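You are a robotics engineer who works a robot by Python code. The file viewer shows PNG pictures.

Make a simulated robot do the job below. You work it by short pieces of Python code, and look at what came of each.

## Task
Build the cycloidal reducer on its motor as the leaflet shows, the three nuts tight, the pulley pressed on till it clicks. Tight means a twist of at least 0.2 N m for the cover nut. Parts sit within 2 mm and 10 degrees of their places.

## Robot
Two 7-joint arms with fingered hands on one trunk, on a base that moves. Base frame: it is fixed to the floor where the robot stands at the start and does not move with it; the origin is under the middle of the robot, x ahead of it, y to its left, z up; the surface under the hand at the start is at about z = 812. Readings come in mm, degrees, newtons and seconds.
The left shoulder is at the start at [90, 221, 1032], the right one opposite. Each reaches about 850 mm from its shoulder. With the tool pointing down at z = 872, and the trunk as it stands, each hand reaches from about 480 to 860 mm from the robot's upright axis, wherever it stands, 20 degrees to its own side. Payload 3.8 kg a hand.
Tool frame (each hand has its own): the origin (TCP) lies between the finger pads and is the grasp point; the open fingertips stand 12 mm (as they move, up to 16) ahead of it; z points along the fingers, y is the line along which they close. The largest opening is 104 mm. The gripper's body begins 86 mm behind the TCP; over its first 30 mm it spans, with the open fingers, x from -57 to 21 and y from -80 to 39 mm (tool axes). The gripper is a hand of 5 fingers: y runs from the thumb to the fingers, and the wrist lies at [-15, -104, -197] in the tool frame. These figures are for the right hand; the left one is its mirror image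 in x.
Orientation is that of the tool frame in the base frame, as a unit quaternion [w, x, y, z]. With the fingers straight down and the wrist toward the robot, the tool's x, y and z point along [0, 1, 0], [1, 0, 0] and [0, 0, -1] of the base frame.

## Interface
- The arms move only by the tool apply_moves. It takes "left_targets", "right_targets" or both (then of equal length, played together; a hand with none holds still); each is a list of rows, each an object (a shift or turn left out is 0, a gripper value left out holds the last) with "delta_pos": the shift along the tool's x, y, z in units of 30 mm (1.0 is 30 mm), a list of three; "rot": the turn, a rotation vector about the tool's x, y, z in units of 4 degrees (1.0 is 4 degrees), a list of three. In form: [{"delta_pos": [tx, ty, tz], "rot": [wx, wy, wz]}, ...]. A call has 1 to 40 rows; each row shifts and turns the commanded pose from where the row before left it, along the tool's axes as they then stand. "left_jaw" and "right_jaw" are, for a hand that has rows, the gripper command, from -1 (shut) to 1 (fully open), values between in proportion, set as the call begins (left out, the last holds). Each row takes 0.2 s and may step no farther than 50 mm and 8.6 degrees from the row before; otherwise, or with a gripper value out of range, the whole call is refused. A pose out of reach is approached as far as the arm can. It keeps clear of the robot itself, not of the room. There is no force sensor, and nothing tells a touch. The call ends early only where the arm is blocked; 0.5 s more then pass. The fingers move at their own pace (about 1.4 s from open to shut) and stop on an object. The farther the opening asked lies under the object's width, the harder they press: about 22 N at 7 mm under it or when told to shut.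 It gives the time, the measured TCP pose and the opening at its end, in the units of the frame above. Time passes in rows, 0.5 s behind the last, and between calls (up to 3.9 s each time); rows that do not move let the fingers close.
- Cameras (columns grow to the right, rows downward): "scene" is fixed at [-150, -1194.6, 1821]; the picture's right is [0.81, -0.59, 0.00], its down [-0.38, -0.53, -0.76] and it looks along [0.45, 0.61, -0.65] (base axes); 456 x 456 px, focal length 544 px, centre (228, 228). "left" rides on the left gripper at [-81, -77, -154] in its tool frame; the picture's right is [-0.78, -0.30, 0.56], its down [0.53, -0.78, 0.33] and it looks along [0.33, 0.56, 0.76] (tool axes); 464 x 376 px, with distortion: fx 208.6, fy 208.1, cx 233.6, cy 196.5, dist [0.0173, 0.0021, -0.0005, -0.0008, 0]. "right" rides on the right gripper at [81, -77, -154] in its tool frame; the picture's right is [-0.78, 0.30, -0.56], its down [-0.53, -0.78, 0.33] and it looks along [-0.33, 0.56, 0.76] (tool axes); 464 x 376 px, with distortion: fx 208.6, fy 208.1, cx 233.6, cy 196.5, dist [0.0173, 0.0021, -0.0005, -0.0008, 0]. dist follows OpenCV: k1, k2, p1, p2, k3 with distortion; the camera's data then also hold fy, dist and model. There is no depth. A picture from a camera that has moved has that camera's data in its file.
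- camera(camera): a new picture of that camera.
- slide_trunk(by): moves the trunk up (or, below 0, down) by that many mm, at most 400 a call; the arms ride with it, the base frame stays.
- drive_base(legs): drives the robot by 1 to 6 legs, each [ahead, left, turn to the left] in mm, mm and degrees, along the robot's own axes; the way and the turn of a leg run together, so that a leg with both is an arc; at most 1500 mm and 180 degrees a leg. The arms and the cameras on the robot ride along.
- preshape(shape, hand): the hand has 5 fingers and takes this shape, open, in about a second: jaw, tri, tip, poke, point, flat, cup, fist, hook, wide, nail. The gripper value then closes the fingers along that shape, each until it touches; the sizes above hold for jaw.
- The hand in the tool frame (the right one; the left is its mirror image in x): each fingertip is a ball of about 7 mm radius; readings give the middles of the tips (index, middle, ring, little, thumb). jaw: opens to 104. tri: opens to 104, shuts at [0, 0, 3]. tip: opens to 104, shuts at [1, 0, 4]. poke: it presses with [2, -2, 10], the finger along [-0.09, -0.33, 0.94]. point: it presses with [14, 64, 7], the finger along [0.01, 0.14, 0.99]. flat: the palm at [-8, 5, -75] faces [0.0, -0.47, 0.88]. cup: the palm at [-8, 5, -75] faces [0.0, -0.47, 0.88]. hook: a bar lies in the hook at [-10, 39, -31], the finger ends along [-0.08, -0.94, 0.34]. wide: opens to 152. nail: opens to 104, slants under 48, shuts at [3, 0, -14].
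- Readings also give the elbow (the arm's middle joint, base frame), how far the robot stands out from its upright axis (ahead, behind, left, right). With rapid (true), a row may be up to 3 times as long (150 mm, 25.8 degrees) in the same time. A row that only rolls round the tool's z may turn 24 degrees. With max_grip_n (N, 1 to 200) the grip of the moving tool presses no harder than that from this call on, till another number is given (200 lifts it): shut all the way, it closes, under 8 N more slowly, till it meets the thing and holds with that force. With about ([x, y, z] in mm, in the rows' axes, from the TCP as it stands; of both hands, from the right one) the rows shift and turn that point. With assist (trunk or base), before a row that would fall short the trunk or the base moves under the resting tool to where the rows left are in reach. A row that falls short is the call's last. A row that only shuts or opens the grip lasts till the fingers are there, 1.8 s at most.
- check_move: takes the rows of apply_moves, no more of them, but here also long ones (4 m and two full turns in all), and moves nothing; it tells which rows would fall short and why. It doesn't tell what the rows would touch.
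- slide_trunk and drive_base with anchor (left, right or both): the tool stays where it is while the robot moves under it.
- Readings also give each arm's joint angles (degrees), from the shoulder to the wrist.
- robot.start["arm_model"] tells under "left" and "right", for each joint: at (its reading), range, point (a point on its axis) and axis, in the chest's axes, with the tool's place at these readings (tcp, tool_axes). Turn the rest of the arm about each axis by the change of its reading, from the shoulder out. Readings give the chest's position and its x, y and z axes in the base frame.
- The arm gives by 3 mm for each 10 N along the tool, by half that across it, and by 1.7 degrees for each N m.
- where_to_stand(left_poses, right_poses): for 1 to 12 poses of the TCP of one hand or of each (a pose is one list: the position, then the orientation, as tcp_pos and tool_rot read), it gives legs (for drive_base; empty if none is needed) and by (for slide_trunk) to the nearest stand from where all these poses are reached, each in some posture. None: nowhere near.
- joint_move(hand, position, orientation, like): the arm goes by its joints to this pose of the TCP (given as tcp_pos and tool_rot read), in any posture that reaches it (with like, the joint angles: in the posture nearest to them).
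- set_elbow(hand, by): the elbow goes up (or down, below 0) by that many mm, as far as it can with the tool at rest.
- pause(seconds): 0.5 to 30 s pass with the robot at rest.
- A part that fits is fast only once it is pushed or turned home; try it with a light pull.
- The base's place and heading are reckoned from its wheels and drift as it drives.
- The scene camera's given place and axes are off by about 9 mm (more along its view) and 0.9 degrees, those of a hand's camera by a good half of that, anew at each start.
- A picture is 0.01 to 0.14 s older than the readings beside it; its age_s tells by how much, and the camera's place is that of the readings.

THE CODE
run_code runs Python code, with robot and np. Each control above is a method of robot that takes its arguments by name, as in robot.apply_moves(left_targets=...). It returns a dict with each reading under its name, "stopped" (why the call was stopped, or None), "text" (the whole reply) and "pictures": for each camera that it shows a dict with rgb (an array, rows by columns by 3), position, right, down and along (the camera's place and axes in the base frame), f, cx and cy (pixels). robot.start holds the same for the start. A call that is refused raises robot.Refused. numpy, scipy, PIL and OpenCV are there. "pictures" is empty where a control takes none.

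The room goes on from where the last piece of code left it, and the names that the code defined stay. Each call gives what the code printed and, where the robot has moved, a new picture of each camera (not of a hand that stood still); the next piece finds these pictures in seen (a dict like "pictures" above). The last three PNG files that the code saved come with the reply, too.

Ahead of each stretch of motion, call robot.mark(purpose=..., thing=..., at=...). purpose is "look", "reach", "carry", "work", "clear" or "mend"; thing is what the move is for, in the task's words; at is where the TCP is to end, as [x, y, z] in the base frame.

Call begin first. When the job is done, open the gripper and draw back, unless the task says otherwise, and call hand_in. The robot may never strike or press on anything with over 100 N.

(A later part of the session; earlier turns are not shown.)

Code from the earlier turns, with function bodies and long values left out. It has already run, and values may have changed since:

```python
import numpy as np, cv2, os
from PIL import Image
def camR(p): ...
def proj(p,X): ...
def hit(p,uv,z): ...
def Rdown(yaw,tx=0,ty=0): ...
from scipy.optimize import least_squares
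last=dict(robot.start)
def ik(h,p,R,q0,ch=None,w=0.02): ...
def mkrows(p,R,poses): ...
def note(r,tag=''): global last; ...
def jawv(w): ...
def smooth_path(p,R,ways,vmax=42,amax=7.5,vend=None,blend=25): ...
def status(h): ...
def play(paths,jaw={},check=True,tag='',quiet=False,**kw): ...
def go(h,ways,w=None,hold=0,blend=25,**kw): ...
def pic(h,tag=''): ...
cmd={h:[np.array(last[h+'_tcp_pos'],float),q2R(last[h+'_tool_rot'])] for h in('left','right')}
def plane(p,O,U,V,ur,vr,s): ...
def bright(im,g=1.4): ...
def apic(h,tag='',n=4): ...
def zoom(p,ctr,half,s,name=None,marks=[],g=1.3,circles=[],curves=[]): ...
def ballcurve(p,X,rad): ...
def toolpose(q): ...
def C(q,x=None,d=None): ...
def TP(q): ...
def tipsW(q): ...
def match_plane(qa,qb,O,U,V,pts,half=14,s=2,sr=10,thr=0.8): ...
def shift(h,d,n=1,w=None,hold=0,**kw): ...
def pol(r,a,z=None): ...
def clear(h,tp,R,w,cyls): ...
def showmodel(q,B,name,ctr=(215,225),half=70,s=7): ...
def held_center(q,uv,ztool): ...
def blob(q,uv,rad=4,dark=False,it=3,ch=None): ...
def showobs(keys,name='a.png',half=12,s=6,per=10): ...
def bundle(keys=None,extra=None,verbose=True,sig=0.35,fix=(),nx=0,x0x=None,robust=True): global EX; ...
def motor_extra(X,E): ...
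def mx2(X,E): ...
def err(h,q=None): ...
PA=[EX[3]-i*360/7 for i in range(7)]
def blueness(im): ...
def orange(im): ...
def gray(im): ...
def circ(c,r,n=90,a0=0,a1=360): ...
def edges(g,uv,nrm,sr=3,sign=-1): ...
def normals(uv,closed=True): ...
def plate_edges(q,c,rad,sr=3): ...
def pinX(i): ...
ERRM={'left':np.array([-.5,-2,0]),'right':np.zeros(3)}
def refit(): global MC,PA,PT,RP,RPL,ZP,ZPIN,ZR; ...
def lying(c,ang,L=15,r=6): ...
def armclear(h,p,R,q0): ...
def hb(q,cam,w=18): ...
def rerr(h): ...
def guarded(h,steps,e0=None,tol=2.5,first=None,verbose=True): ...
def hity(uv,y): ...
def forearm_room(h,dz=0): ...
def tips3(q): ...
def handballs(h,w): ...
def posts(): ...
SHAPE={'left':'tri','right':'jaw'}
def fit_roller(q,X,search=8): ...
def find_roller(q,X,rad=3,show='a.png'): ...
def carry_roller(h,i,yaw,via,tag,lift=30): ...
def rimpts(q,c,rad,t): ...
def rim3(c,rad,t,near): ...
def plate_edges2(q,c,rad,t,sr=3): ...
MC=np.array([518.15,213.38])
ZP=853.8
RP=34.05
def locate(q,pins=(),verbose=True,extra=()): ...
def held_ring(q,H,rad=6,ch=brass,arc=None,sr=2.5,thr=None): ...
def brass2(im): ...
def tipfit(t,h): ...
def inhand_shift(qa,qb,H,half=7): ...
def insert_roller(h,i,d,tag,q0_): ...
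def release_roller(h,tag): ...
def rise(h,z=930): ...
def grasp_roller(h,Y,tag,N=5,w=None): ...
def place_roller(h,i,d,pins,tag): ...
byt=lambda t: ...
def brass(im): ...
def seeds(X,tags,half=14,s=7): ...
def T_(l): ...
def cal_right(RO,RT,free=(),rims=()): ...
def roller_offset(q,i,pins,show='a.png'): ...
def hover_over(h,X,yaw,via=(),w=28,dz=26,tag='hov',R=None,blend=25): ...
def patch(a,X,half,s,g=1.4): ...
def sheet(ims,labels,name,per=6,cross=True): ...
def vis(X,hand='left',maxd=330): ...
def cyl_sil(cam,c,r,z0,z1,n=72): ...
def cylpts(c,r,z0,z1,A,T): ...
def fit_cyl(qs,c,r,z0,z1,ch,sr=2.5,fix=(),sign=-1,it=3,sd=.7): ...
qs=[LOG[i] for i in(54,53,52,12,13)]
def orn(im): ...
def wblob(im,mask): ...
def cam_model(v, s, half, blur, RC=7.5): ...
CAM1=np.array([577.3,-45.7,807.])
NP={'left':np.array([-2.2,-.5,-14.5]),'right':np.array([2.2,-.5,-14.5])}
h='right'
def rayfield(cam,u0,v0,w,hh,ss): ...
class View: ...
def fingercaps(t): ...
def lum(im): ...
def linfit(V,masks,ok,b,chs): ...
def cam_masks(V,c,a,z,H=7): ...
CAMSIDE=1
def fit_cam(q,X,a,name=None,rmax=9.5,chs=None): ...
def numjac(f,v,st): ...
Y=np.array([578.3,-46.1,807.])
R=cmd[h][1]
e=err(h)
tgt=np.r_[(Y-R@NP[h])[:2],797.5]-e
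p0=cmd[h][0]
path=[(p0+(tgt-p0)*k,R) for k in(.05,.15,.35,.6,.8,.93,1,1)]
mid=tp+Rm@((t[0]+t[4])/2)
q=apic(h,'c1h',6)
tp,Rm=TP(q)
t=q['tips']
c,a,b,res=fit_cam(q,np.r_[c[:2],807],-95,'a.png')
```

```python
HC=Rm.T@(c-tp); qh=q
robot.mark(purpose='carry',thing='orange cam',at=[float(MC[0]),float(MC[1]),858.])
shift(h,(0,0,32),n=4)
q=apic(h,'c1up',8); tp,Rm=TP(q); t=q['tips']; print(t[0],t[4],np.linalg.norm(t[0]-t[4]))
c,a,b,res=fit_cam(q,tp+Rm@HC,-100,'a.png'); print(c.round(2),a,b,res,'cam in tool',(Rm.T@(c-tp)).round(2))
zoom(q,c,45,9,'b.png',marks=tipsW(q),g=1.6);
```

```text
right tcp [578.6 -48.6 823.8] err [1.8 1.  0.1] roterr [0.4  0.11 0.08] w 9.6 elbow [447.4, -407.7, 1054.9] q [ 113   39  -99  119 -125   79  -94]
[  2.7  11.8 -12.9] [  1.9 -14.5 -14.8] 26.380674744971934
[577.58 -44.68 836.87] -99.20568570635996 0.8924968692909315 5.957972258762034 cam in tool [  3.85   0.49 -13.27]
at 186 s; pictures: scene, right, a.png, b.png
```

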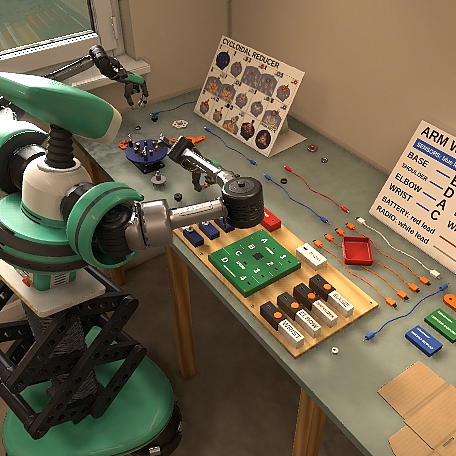

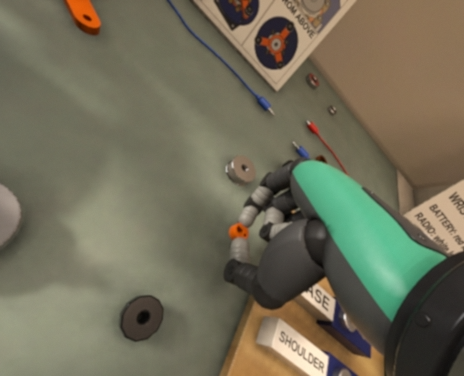

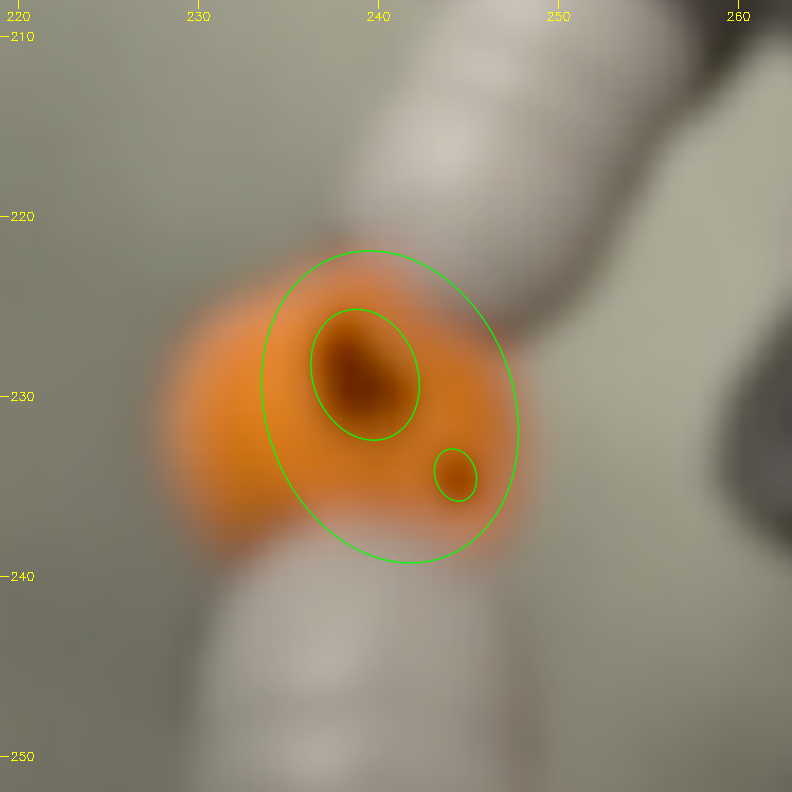

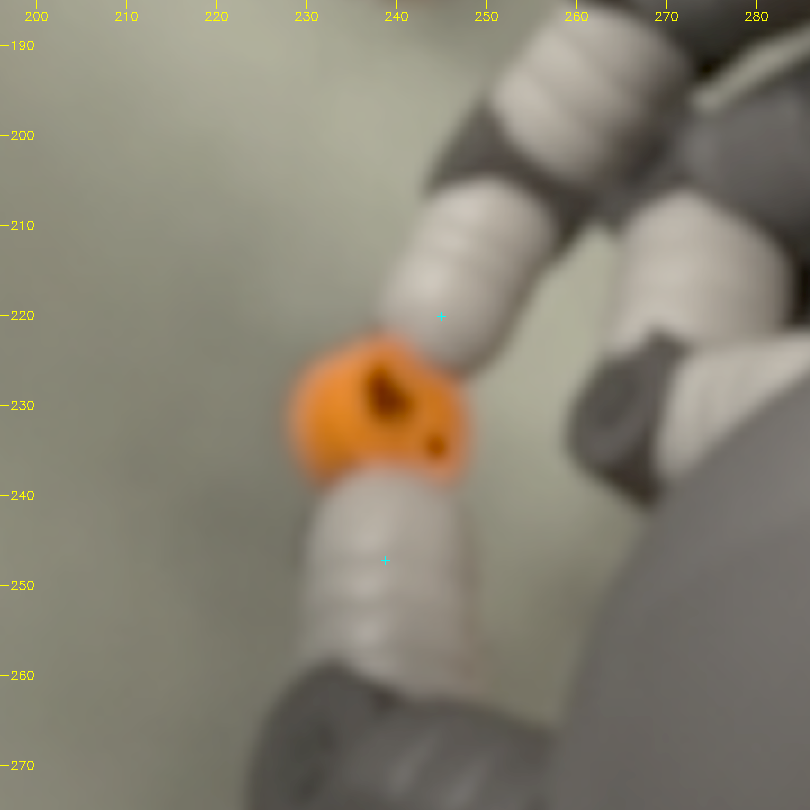

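```python
_hb=handballs
def handballs(h,w):
    if SHAPE[h]!='nail' or w>48: return _hb(h,w)
    B=[]
    def cap(a,b,ra,rb):
        for t in np.linspace(0,1,7): B.append(np.r_[np.array(a)*(1-t)+np.array(b)*t,ra*(1-t)+rb*t])
    u=w/2+7
    cap((-2.5,u,-13.7),(-3,u+15,-27),7.3,8.5); cap((-3,u+15,-27),(-4,u+24,-52),8.5,10)
    cap((-2.5,-u,-15),(-2,-u-24,-24),8,10); cap((-2,-u-24,-24),(-3,-u-18,-60),10,14)
    for x,z in((10,-29),(26,-36),(39,-43)): cap((x,2,z),(x,30,z),8.5,8.5)
    B=np.array(B)
    if h=='right': B[:,0]*=-1
    return B
def rollers(): return [(pol(RP,a),6,ZP+16) for a in PA]
def holeC(c,a): return c-2*np.array([np.cos(np.radians(a)),np.sin(np.radians(a)),0])
HH=Rm.T@(holeC(c,a)-tp); HC=Rm.T@(c-tp); print('hole top in tool',HH.round(2))
R=Rdown(17.7); ZS=869.
tgt=np.r_[MC,ZS+6+7]-R@HH
for dz,w in((0,11),(-10,11),(-12,20),(-14,20)):
    print(dz,w,'posts',round(clear(h,tgt+[0,0,dz],R,w,posts()),1),'rollers',round(clear(h,tgt+[0,0,dz],R,w,rollers()),1))
e=np.array([2,1.2,1.]); t_=tgt-e
r=go(h,[(np.r_[cmd[h][0][:2],880],cmd[h][1]),(np.array([555,40,918.]),Rdown(13)),(np.r_[t_[:2],918],R),(t_,R,20)],hold=2,blend=25)
q=apic(h,'c1p',8); locate(q,pins=[]); tp,Rm=TP(q)
c,a,b,res=fit_cam(q,tp+Rm@HC,-91); print(c.round(2),a,b,res,'cam in tool',(Rm.T@(c-tp)).round(2),'hole-MC',(holeC(c,a)-np.r_[MC,ZS+7]).round(2))
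zoom(q,c,(60,50),10,'a.png',circles=[(c,7.5),(np.r_[MC,ZS],3)]+[(pinX(i),6) for i in range(7)],g=1.6);
```

```text
hole top in tool [  5.75   1.12 -13.26]
0 11 posts 17.6 rollers 9.8
-10 11 posts 15.1 rollers 0.5
-12 20 posts 12.9 rollers -2.2
-14 20 posts 12.3 rollers -3.9
right tcp [520.3 209.1 867.8] err [3.5 2.7 0.1] roterr [ 0.09 -0.07 -0.04] w 0.0 elbow [436.1, -168.0, 1079.7] q [ 116  -10  -94   78 -116   81  -96]
locate [ 0.09  0.56 -0.12  0.1  -0.01 -0.  ] rim pts 106 med 0.25 pins []
[507.36 215.43 881.64] 60.274341446984295 -8.367969443793378 2.8572219087699935 cam in tool [  9.72 -10.38 -13.26] hole-MC [-11.78   0.32   5.64]
at 189 s; pictures: scene, right, a.png
```

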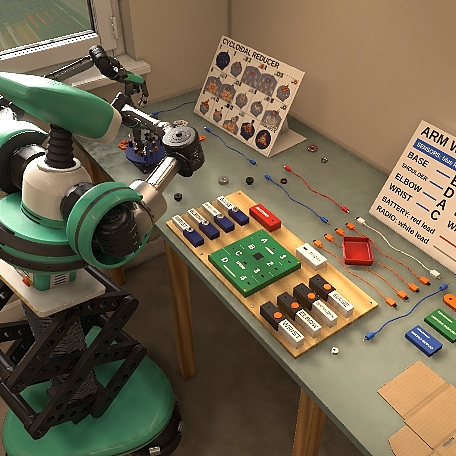

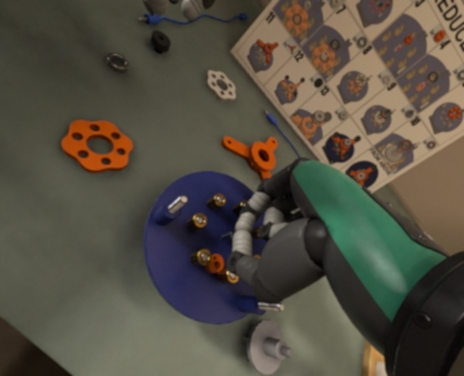

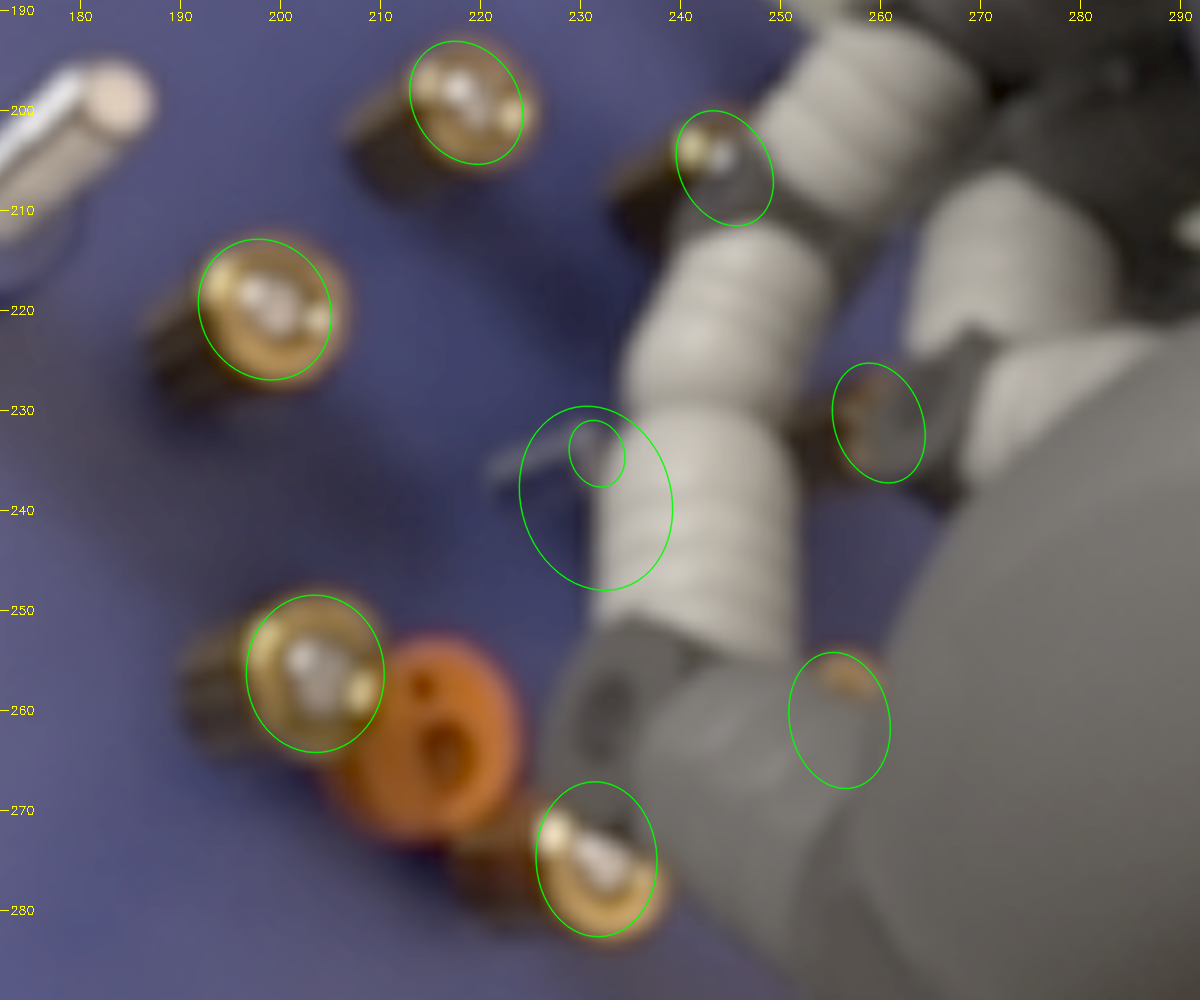

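```python
qd=q
X=hit(C(q),(216,262.5),ZP+7); print(X, np.hypot(*(X[:2]-MC)), np.degrees(np.arctan2(*(X[:2]-MC)[::-1])))
ql=apic('left','c1L',8); print(proj(C(ql),X))
Image.fromarray(cv2.resize(ql['rgb'],None,fx=2,fy=2)).save('c.png')
zoom(q,X,22,20,'a.png',g=1.7,circles=[(X,7.5),(X-[0,0,7],7.5)])
sheet([patch(q,X,16,14,1.7),patch(ql,X,16,14,1.7)],['right','left'],'b.png',per=2)
```

```text
[492.64735796 206.80093908 860.8       ] 26.337592785969782 -165.53447919640647
[633.29858383 289.13923117]
at 189 s; pictures: c.png, a.png, b.png
```

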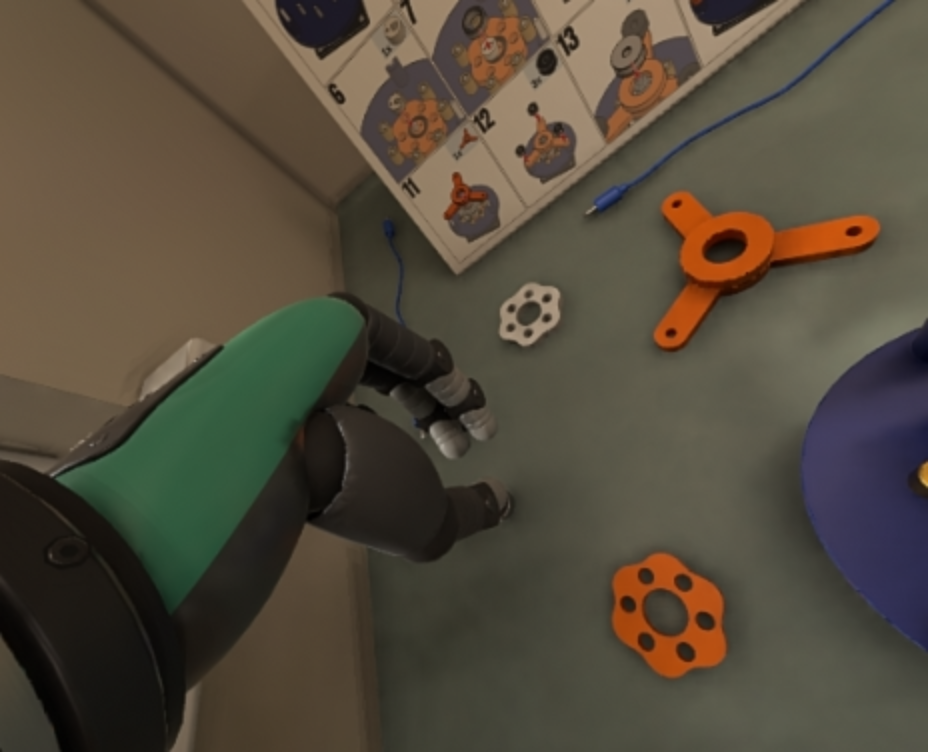

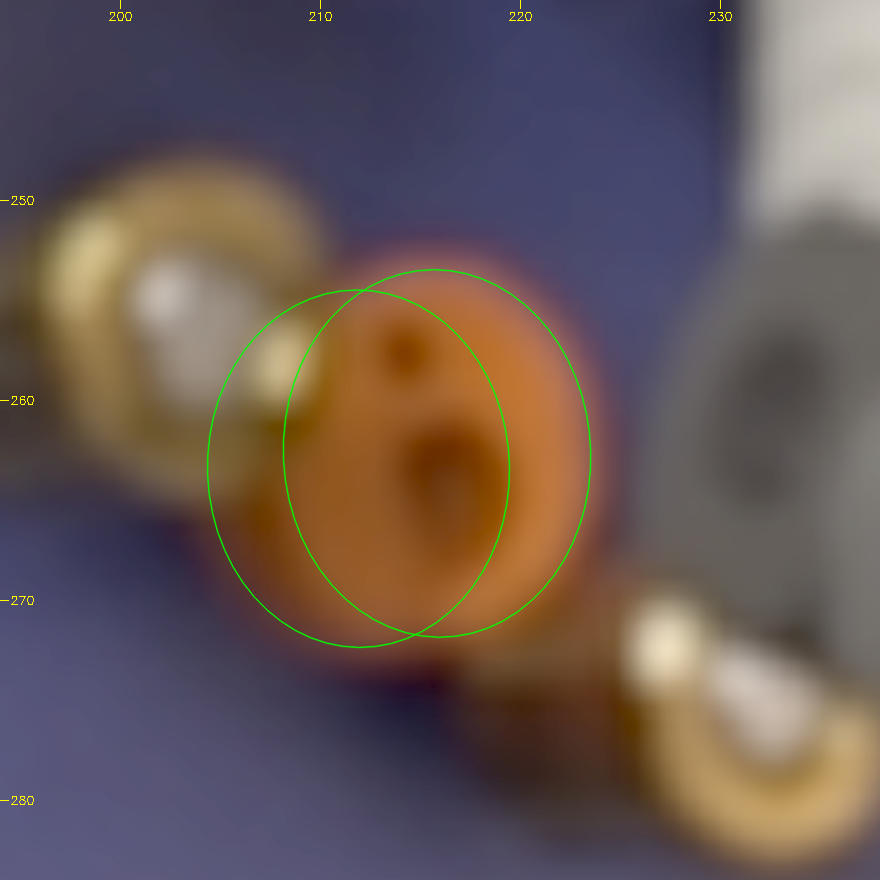

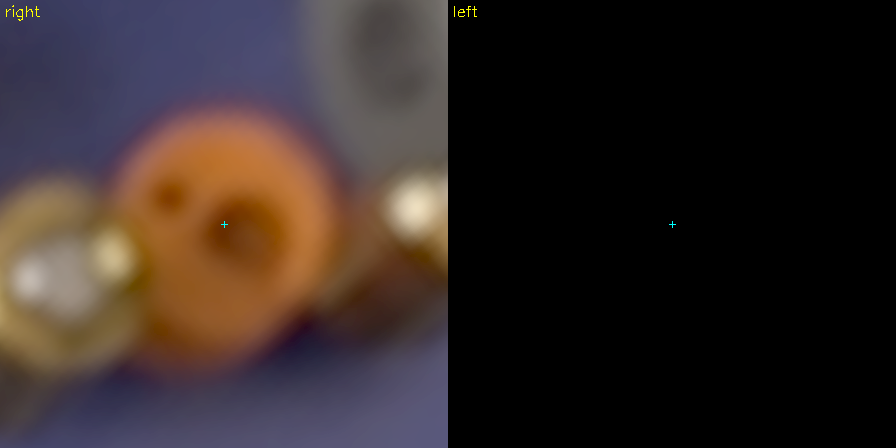

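```python
def fit_cam2(q,X,a,occl=(),name=None,rmax=9.5,H=7,fing=True):
    V=View(q,X,12); occ=V.fingers() if fing else np.zeros((V.h,V.w),bool)
    for c_,r_,z0,z1 in occl: occ|=V.down(V.cyl(c_,r_,z0,z1),.3)>.1
    v=np.r_[X[:2],a,.6 if q['hand']=='left' else .95]; cs=[lum(V.im),V.im[...,0]]
    for it in range(2):
        ok=(V.down(V.cyl(v[:2],rmax,X[2]-H,X[2]),.3)>.5)&~occ
        f=lambda v:np.r_[linfit(V,cam_masks(V,v[:2],v[2],X[2],H),ok,v[3],cs),(v[3]-(.55 if q['hand']=='left' else .95))*30]
        r=least_squares(f,v,x_scale=[1,1,15,.3],jac=lambda v:numjac(f,v,[.1,.1,1.5,.05]),loss='soft_l1',f_scale=5,max_nfev=25); v=r.x
    c=np.r_[v[:2],X[2]]; l=np.array([np.cos(np.radians(v[2])),np.sin(np.radians(v[2])),0]); fl=np.array([-l[1],l[0],0])*CAMSIDE
    if name: zoom(q,c,22,18,name,circles=[(c,7.5),(c-2*l,3.15),(c+4.65*l,1.25)],curves=[np.array([c-2*l+2.1*fl+k*l for k in(-2.3,2.3)])],g=1.5)
    return c.round(2),round(v[2],1),round(v[3],2),round(np.sqrt(np.mean(r.fun**2)),2)
OCC=[(pol(RP,a),7,ZP,ZP+16.5) for a in PA]
for CAMSIDE in(-1,1): print(CAMSIDE,fit_cam2(qd,X,60,OCC[4:5],'a.png',rmax=8))
q0=np.array(last['left_joint angles'])
for ya in(20,7,-30,-60,-90,-100,-110,-120,-130,-140,-150):
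    P_=np.r_[X[:2],868] if ya>0 else np.r_[MC,880]
    q0,e_,el=ik('left',P_,Rdown(ya),q0); print(ya,q0.round(),round(e_,1),el.round())
print(robot.check_move(left_targets=mkrows(*cmd['left'],[(np.r_[X[:2],925],Rdown(15)),(np.r_[X[:2],868],Rdown(15))]+[(np.r_[MC,925],Rdown(y)) for y in(-20,-60,-100,-120,-135)]+[(np.r_[MC,880],Rdown(-135))]))['text'])
```

```text
-1 (array([492.7 , 206.98, 860.8 ]), np.float64(67.0), np.float64(0.96), np.float64(6.49))
1 (array([492.54, 207.1 , 860.8 ]), np.float64(59.7), np.float64(0.91), np.float64(6.17))
20 [ 99.  71. -76. 135.  58. -85.  73.] 0.0 [ 171.  428. 1026.]
7 [ 99.  76. -76. 134.  63. -75.  58.] 0.0 [ 149.  433. 1028.]
-30 [ 96.  76. -71. 120.  90. -62.   4.] 0.0 [ 149.  433. 1025.]
-60 [ 93.  70. -67. 107. 109. -70. -36.] 0.0 [ 177.  426. 1015.]
-90 [ 93.  60. -66.  93. 118. -88. -65.] 0.0 [ 224.  408. 1007.]
-100 [ 94.  56. -66.  89. 119. -94. -74.] 0.0 [ 241.  399. 1005.]
-110 [  95.   52.  -67.   85.  119. -101.  -82.] 0.0 [ 258.  389. 1005.]
-120 [  96.   49.  -67.   81.  119. -107.  -90.] 0.0 [ 273.  379. 1006.]
-130 [  97.   45.  -68.   78.  118. -112.  -98.] 0.0 [ 286.  368. 1007.]
-140 [ 102.   43.  -76.   76.  120. -115. -107.] 0.0 [ 296.  361. 1022.]
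-150 [ 110.   41.  -89.   74.  124. -115. -118.] 0.0 [ 304.  354. 1051.]
left hand would fall short: row 1, 2, 3 (row 1: the arm would meet the other arm; short by 39.0 mm and 2.0 degrees; another posture of the arm reaches the last pose; with assist the robot looks for a place from which the rows are in reach)
left fingertips at the last pose, as now bent (base frame): [[501.0, 208.0, 877.0], [513.0, 196.0, 877.0], [540.0, 200.0, 935.0], [549.0, 193.0, 942.0], [529.0, 224.0, 878.0]]
at 189 s; pictures: scene, a.png
```

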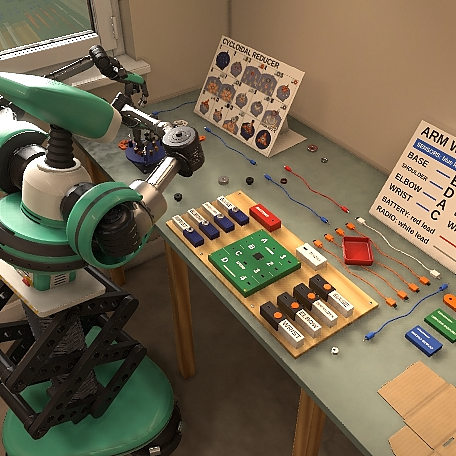

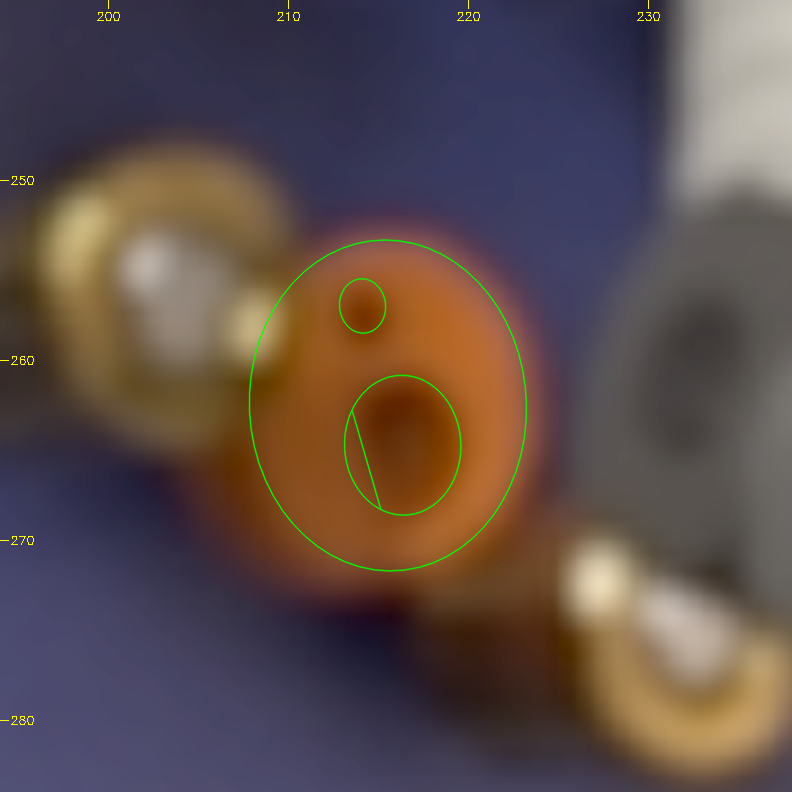

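```python
CAMSIDE=1; Y=np.array([492.54,207.1,ZP+7]); R=Rdown(14); PC=np.array([0,1.9,0])
SH=[(MC,3,ZS)]
for w in(19,17,8):
    tp_=np.r_[(Y-R@PC)[:2],ZP+13.5]; print(w,[round(clear('left',tp_,R,w,c_),1) for c_ in(posts(),rollers(),SH)])
for dz in(0,-4,-8):
    R2=Rdown(-136); tp_=np.r_[(np.r_[MC+[0,-2],0]-R2@PC)[:2],ZS+13.5+dz]; print('place',dz,[round(clear('left',tp_,R2,10,c_),1) for c_ in(posts(),rollers())])
hov=np.r_[(Y-R@PC)[:2],889]-ERRM['left']
pr=smooth_path(*cmd['right'],rise('right',925)+[(np.array([510,60,935.]),Rdown(10)),(np.array([500,-220,935.]),Rdown(-10))],blend=30)
pl=smooth_path(*cmd['left'],[(np.r_[hov[:2],930],R),(hov,R,20)],blend=25)
robot.mark(purpose='mend',thing='orange cam',at=[float(v) for v in hov])
print(len(pr),len(pl))
r=play({'right':pr,'left':[tuple(cmd['left'])]*5+pl+[pl[-1]]*2},jaw={'left':19,'right':30})
if r:
    h='left'; q=apic(h,'c2hov',6); locate(q)
    for CAMSIDE in(-1,1): print(CAMSIDE,fit_cam2(q,Y,60,OCC[3:5],'a.png',rmax=8))
    zoom(q,Y,45,10,'b.png',marks=tips3(q),g=1.6)
```

```text
19 [np.float64(10.3), np.float64(5.4), np.float64(0.6)]
17 [np.float64(10.3), np.float64(4.8), np.float64(1.1)]
8 [np.float64(10.3), np.float64(1.5), np.float64(3.8)]
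place 0 [np.float64(15.9), np.float64(5.3)]
place -4 [np.float64(13.7), np.float64(5.1)]
place -8 [np.float64(11.3), np.float64(4.9)]
13 8
right tcp [ 503.3 -217.1  935.4] err [3.3 2.9 0.4] roterr [ 0.16 -0.01 -0.3 ] w 30.6 elbow [342.2, -533.9, 1071.5] q [ 123   71  -83  143 -106  100  -91]
left tcp [491.2 205.1 889.3] err [ 0.  -2.5  0.3] roterr [0.07 0.09 0.06] w 18.9 elbow [161.8, 432.2, 1028.0] q [100  73 -72 134  64 -84  64]
locate [-0.44  0.64  0.25 -0.05 -0.04  0.01] rim pts 92 med 0.13 pins []
-1 (array([492.23, 207.8 , 860.8 ]), np.float64(70.2), np.float64(0.66), np.float64(10.37))
1 (array([491.99, 208.03, 860.8 ]), np.float64(64.7), np.float64(0.55), np.float64(7.9))
at 193 s; pictures: scene, right, left, a.png, b.png
```

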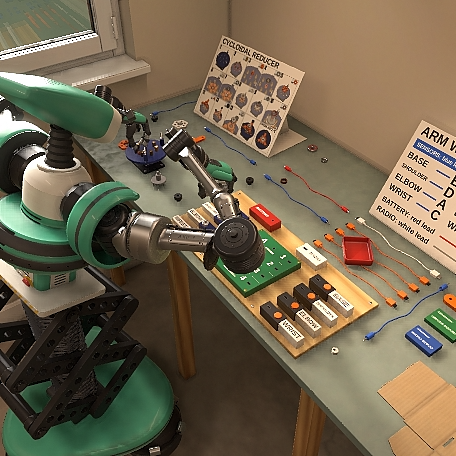

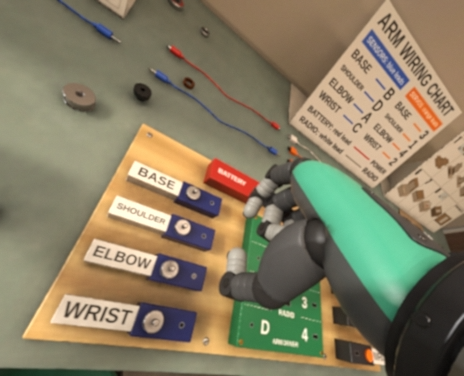

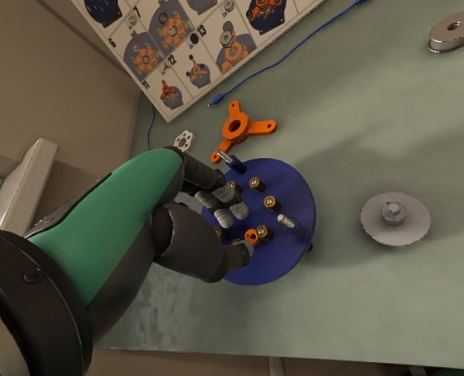

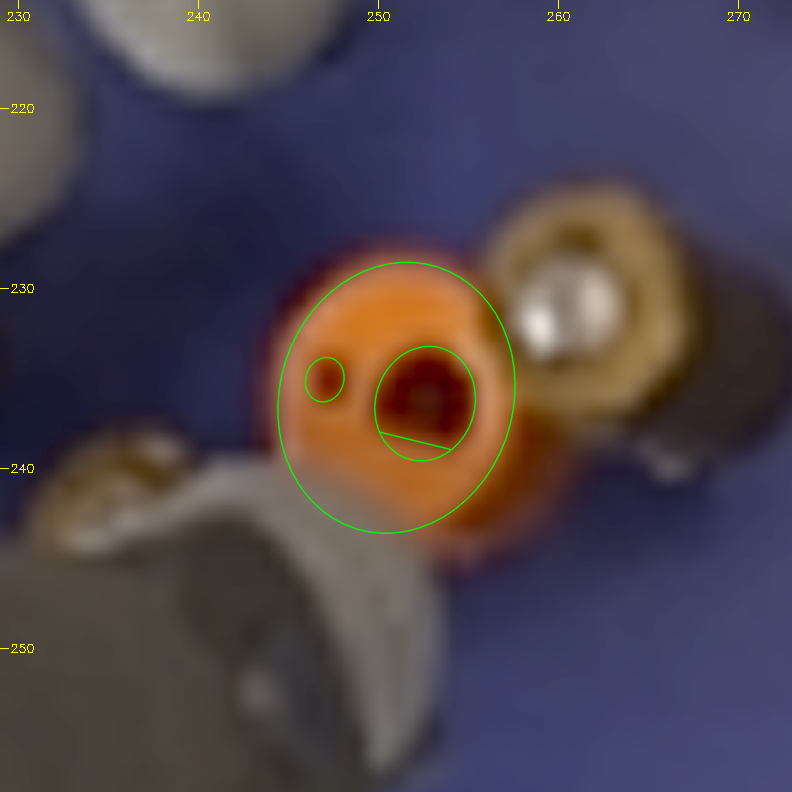

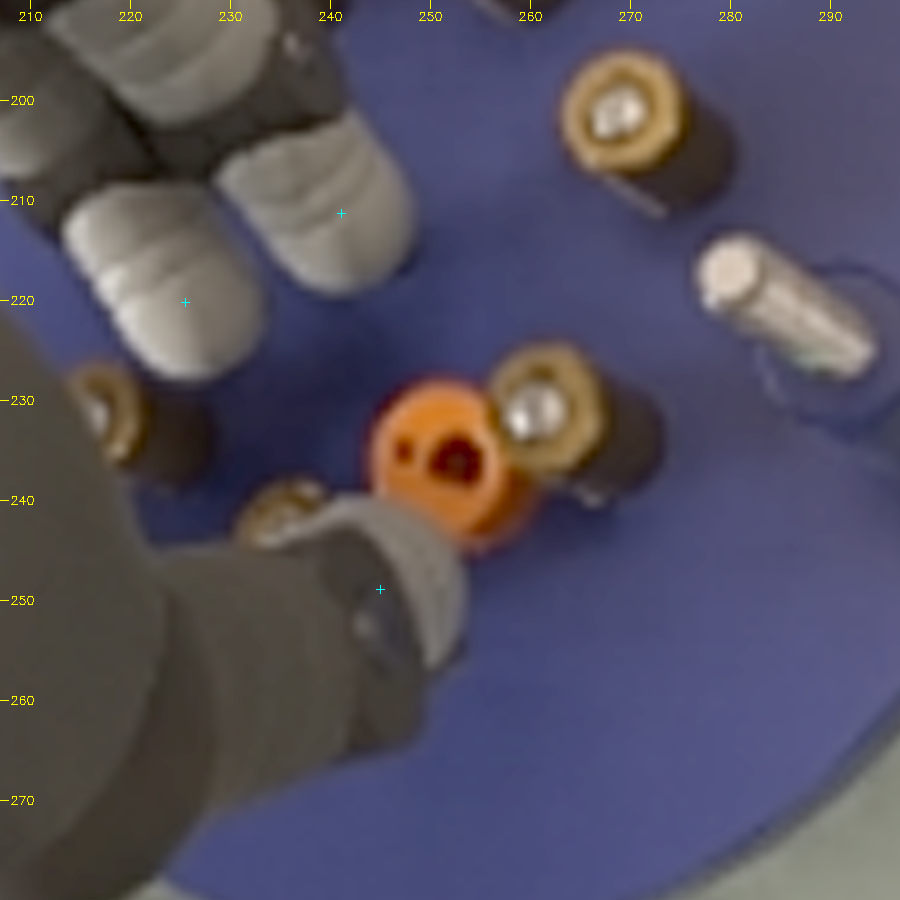

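```python
HCAM=8
c,a,_,_=fit_cam2(q,np.r_[Y[:2],ZP+HCAM],64,OCC[3:5],rmax=8,H=HCAM); c2,a2,_,_=fit_cam2(qd,np.r_[Y[:2],ZP+HCAM],64,OCC[4:5],rmax=8,H=HCAM); print(c,a,c2,a2)
Y=(c*.65+c2*.35)
for ya in(14,17,20):
    R=Rdown(ya); tp_=np.r_[(Y-R@PC)[:2],ZP+13]; print(ya,[[round(float(clear('left',tp_,R,w,c_)),1) for c_ in(posts(),rollers(),SH)] for w in(19,8)])
R=Rdown(18); e=err(h)*.6+ERRM[h]*.4; print(e)
tgt=np.r_[(Y-R@(PC+[0,.8,0]))[:2],871]-e
go(h,[(np.r_[tgt[:2],882],R,10),(tgt,R,10)],hold=1,check=False)
q=apic(h,'c2g',6); locate(q); c,a,b,res=fit_cam2(q,Y,64,OCC[3:5],'a.png',rmax=8,H=HCAM); tp,Rm=TP(q)
print(c,a,'tool',(Rm.T@(c-tp)).round(2),tp,q['tips'][[0,1,4]])
zoom(q,Y,45,10,'b.png',marks=tips3(q),g=1.6);
```

```text
[491.69 207.55 861.8 ] 64.7 [492.09 207.47 861.8 ] 59.8
14 [[9.6, 5.8, 0.9], [9.6, 0.7, 4.3]]
17 [[9.1, 5.1, -0.2], [9.1, 0.1, 3.5]]
20 [[8.5, 4.4, -1.2], [8.5, -0.5, 2.7]]
[-0.2064923  -1.29273001  0.55245853]
left tcp [490.  206.9 871.2] err [ 0.5 -1.1  0.8] roterr [0.07 0.09 0.14] w 18.9 elbow [160.7, 430.7, 1030.1] q [100  72 -76 135  59 -84  70]
locate [ 0.16  0.14  0.51 -0.11 -0.09  0.  ] rim pts 88 med 0.17 pins []
[491.62 207.55 861.8 ] 62.1 tool [-0.35  2.01  9.43] [489.59954409 207.2584013  871.23398132] [[ -8.6  16.5   4.4]
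 [  9.4  16.9   3.4]
 [ -0.2 -17.8   3. ]]
at 194 s; pictures: scene, left, a.png, b.png
```

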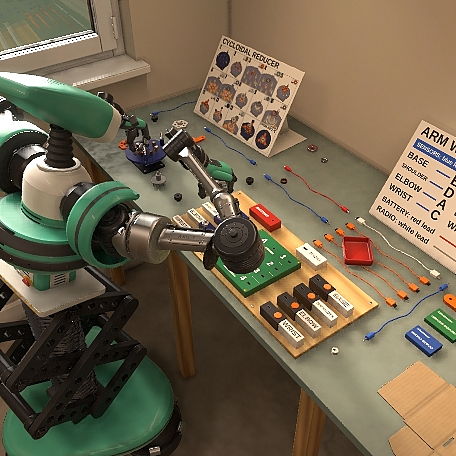

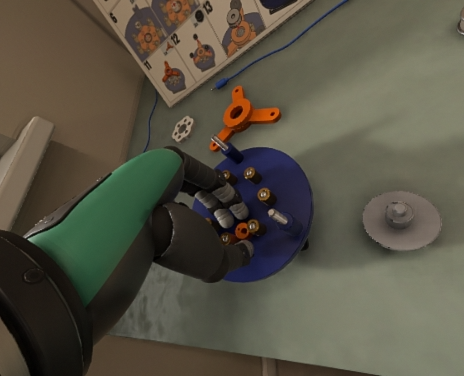

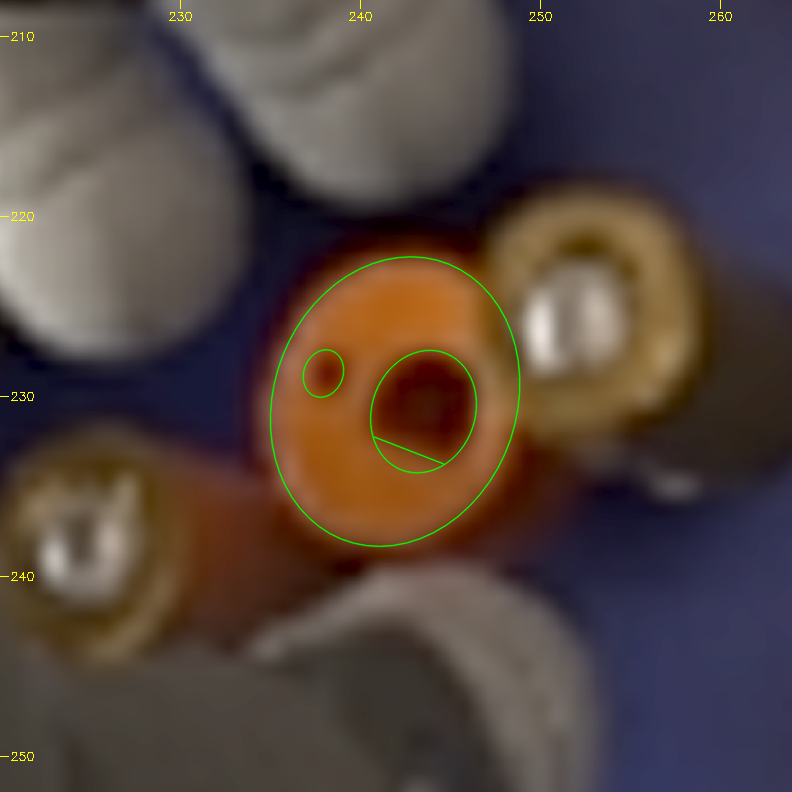

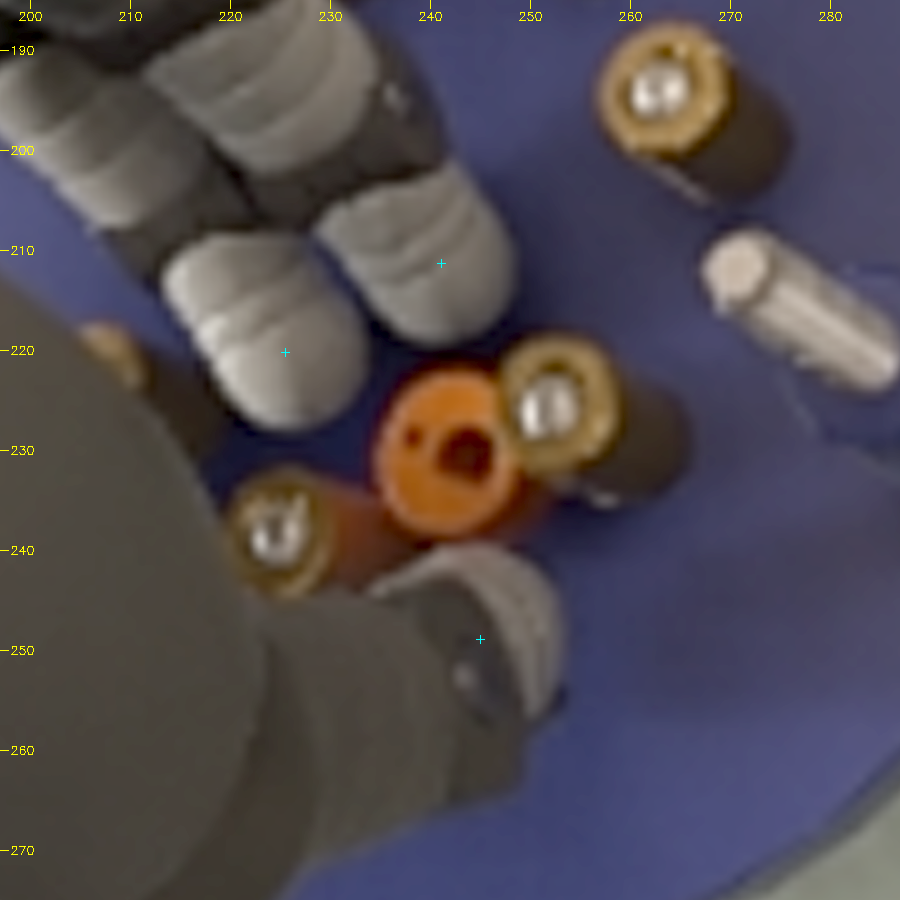

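```python
lag=guarded(h,[3,2.2],tol=1.2)
print(last['left_fingertips'])
```

```text
z [488.3, 208.6, 868.4] err [-1.2  0.6  1. ] idx [-8.6, 16.5, 4.4] th [-0.2, -17.8, 3.0]
z [489.1, 207.7, 865.1] err [-0.4 -0.3 -0.1] idx [-8.6, 16.5, 4.4] th [-0.2, -17.8, 3.0]
[[-8.6, 16.5, 4.4], [9.4, 16.9, 3.4], [25.0, -7.5, -54.7], [35.5, -7.2, -61.4], [-0.2, -17.8, 3.0]]
at 195 s; pictures: scene, left
```

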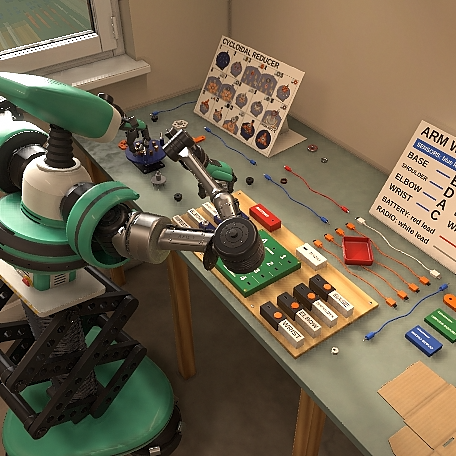

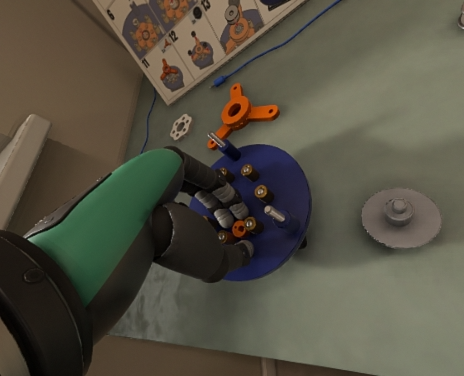

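```python
q=apic(h,'c2g2',6); locate(q); c,a,b,res=fit_cam2(q,Y,64,OCC[3:5],None,rmax=8,H=HCAM); tp,Rm=TP(q)
ct_=Rm.T@(c-tp); print(c,a,'tool',ct_.round(2),tp)
B_=[tp+Rm@np.array(v) for v in((-9,10.6,4),(9.3,10.6,4),(0,-10.6,3))]
print([[round(float(np.linalg.norm(b_[:2]-pol(RP,PA[i]))),1) for i in(3,4)] for b_ in B_])
d=Rm@np.array([ct_[0]-.3,0,0]) if abs(ct_[0])>1 else np.zeros(3)
d[2]=0.3
shift(h,d,w=0,hold=3,max_grip_n=4)
q=apic(h,'c2h',6); locate(q); tp,Rm=TP(q); t=q['tips']; print(t[[0,1,4]],tipfit(t,h))
c,a,b,res=fit_cam2(q,c,64,OCC[3:5],'a.png',rmax=8,H=HCAM); print(c,a,'tool',(Rm.T@(c-tp)).round(2),tp)
zoom(q,Y,45,10,'b.png',marks=tips3(q),g=1.6);
```

```text
locate [-0.03  0.48  0.98 -0.18 -0.04  0.01] rim pts 84 med 0.16 pins []
[491.68 207.53 861.8 ] 65.3 tool [-0.55  2.93  4.68] [488.73289127 207.14907011 866.48508963]
[[14.0, 25.6], [27.2, 11.1], [17.0, 18.7]]
left tcp [489.  207.6 865.5] err [-0.5 -0.4 -0. ] roterr [ 0.07  0.09 -0.02] w 5.5 elbow [161.3, 430.5, 1025.4] q [ 99  73 -76 136  59 -84  71]
locate [-0.01  0.47  0.99 -0.15 -0.04  0.01] rim pts 87 med 0.18 pins []
[[ -9.4   9.2   4.7]
 [  7.6  11.2   4.1]
 [ -0.3 -12.9   3.7]] [ 0.26963696  0.25808581 13.17041034]
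[489.32 207.92 861.8 ] 45.4 tool [0.65 0.9  5.1 ] [488.67219256 207.03578491 866.89964426]
at 196 s; pictures: scene, left, a.png, b.png
```

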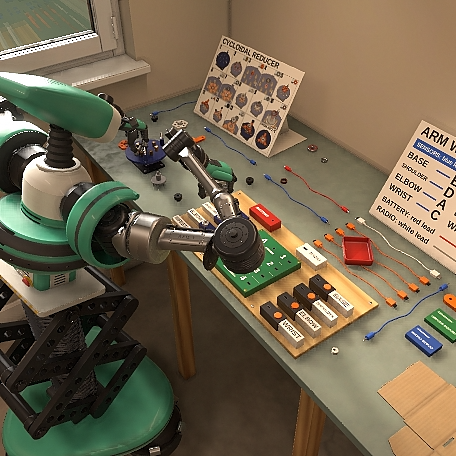

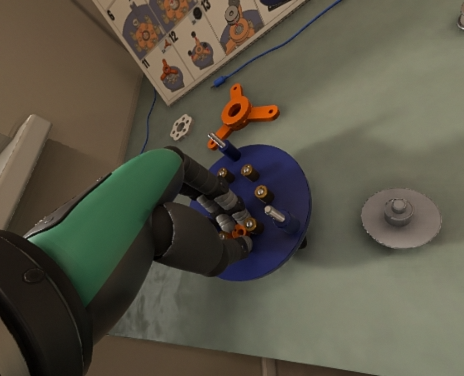

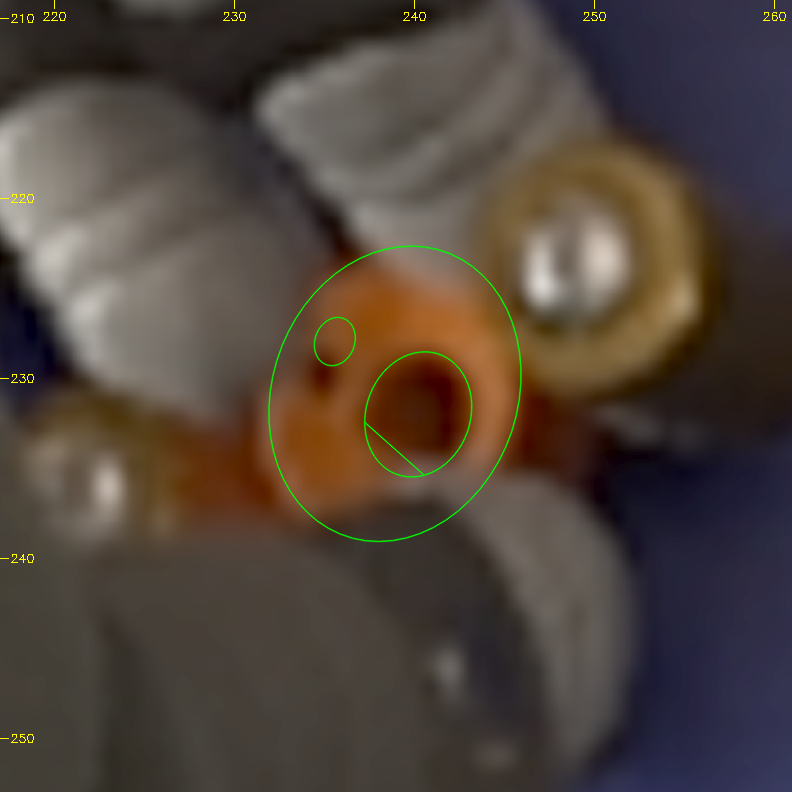

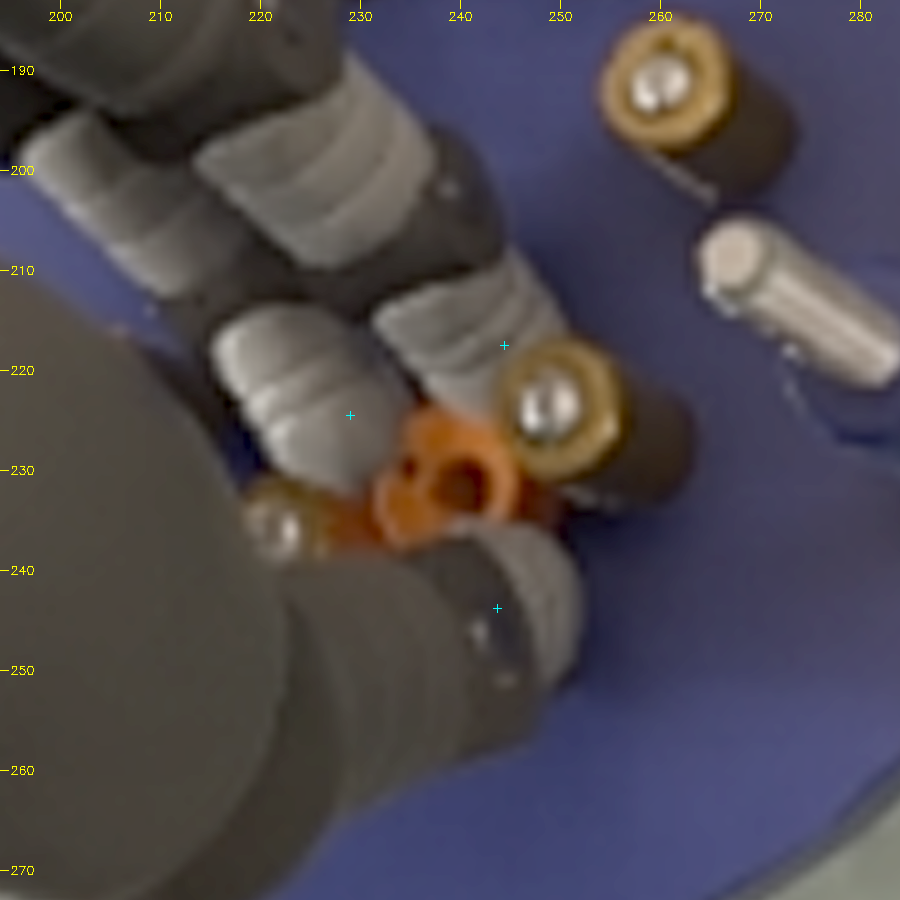

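```python
qh=q; HC=Rm.T@(c-tp)
p0,R=cmd[h]; u=np.array([np.cos(np.radians(12)),np.sin(np.radians(12)),0])
path=[(p0+3*u+[0,0,.8],R),(p0+3.2*u+[0,0,3],R),(p0+3.2*u+[0,0,10],R),(p0+3.2*u+[0,0,18],R),(p0+5*u+[0,0,26],R)]
play({h:path},check=False)
q=apic(h,'c2up',8); locate(q); tp,Rm=TP(q); t=q['tips']; print(t[[0,1,4]],tipfit(t,h))
c=tp+Rm@HC
zoom(q,c,22,18,'a.png',circles=[(c,7.5)],g=1.6)
zoom(q,c,55,8,'b.png',marks=tips3(q),g=1.6,circles=[(pinX(i),6) for i in range(7)]);
```

```text
left tcp [494.7 207.9 891.3] err [ 0.3 -1.1 -0.2] roterr [0.07 0.09 0.14] w 5.3 elbow [170.4, 424.7, 1030.8] q [101  71 -74 134  62 -86  69]
locate [-0.54  0.13  0.04 -0.06 -0.04  0.  ] rim pts 98 med 0.14 pins []
[[ -9.4   9.2   4.7]
 [  7.7  10.    4.1]
 [ -0.3 -12.9   3.7]] [-0.40005062 -0.0176679  12.88272061]
at 197 s; pictures: scene, left, a.png, b.png
```

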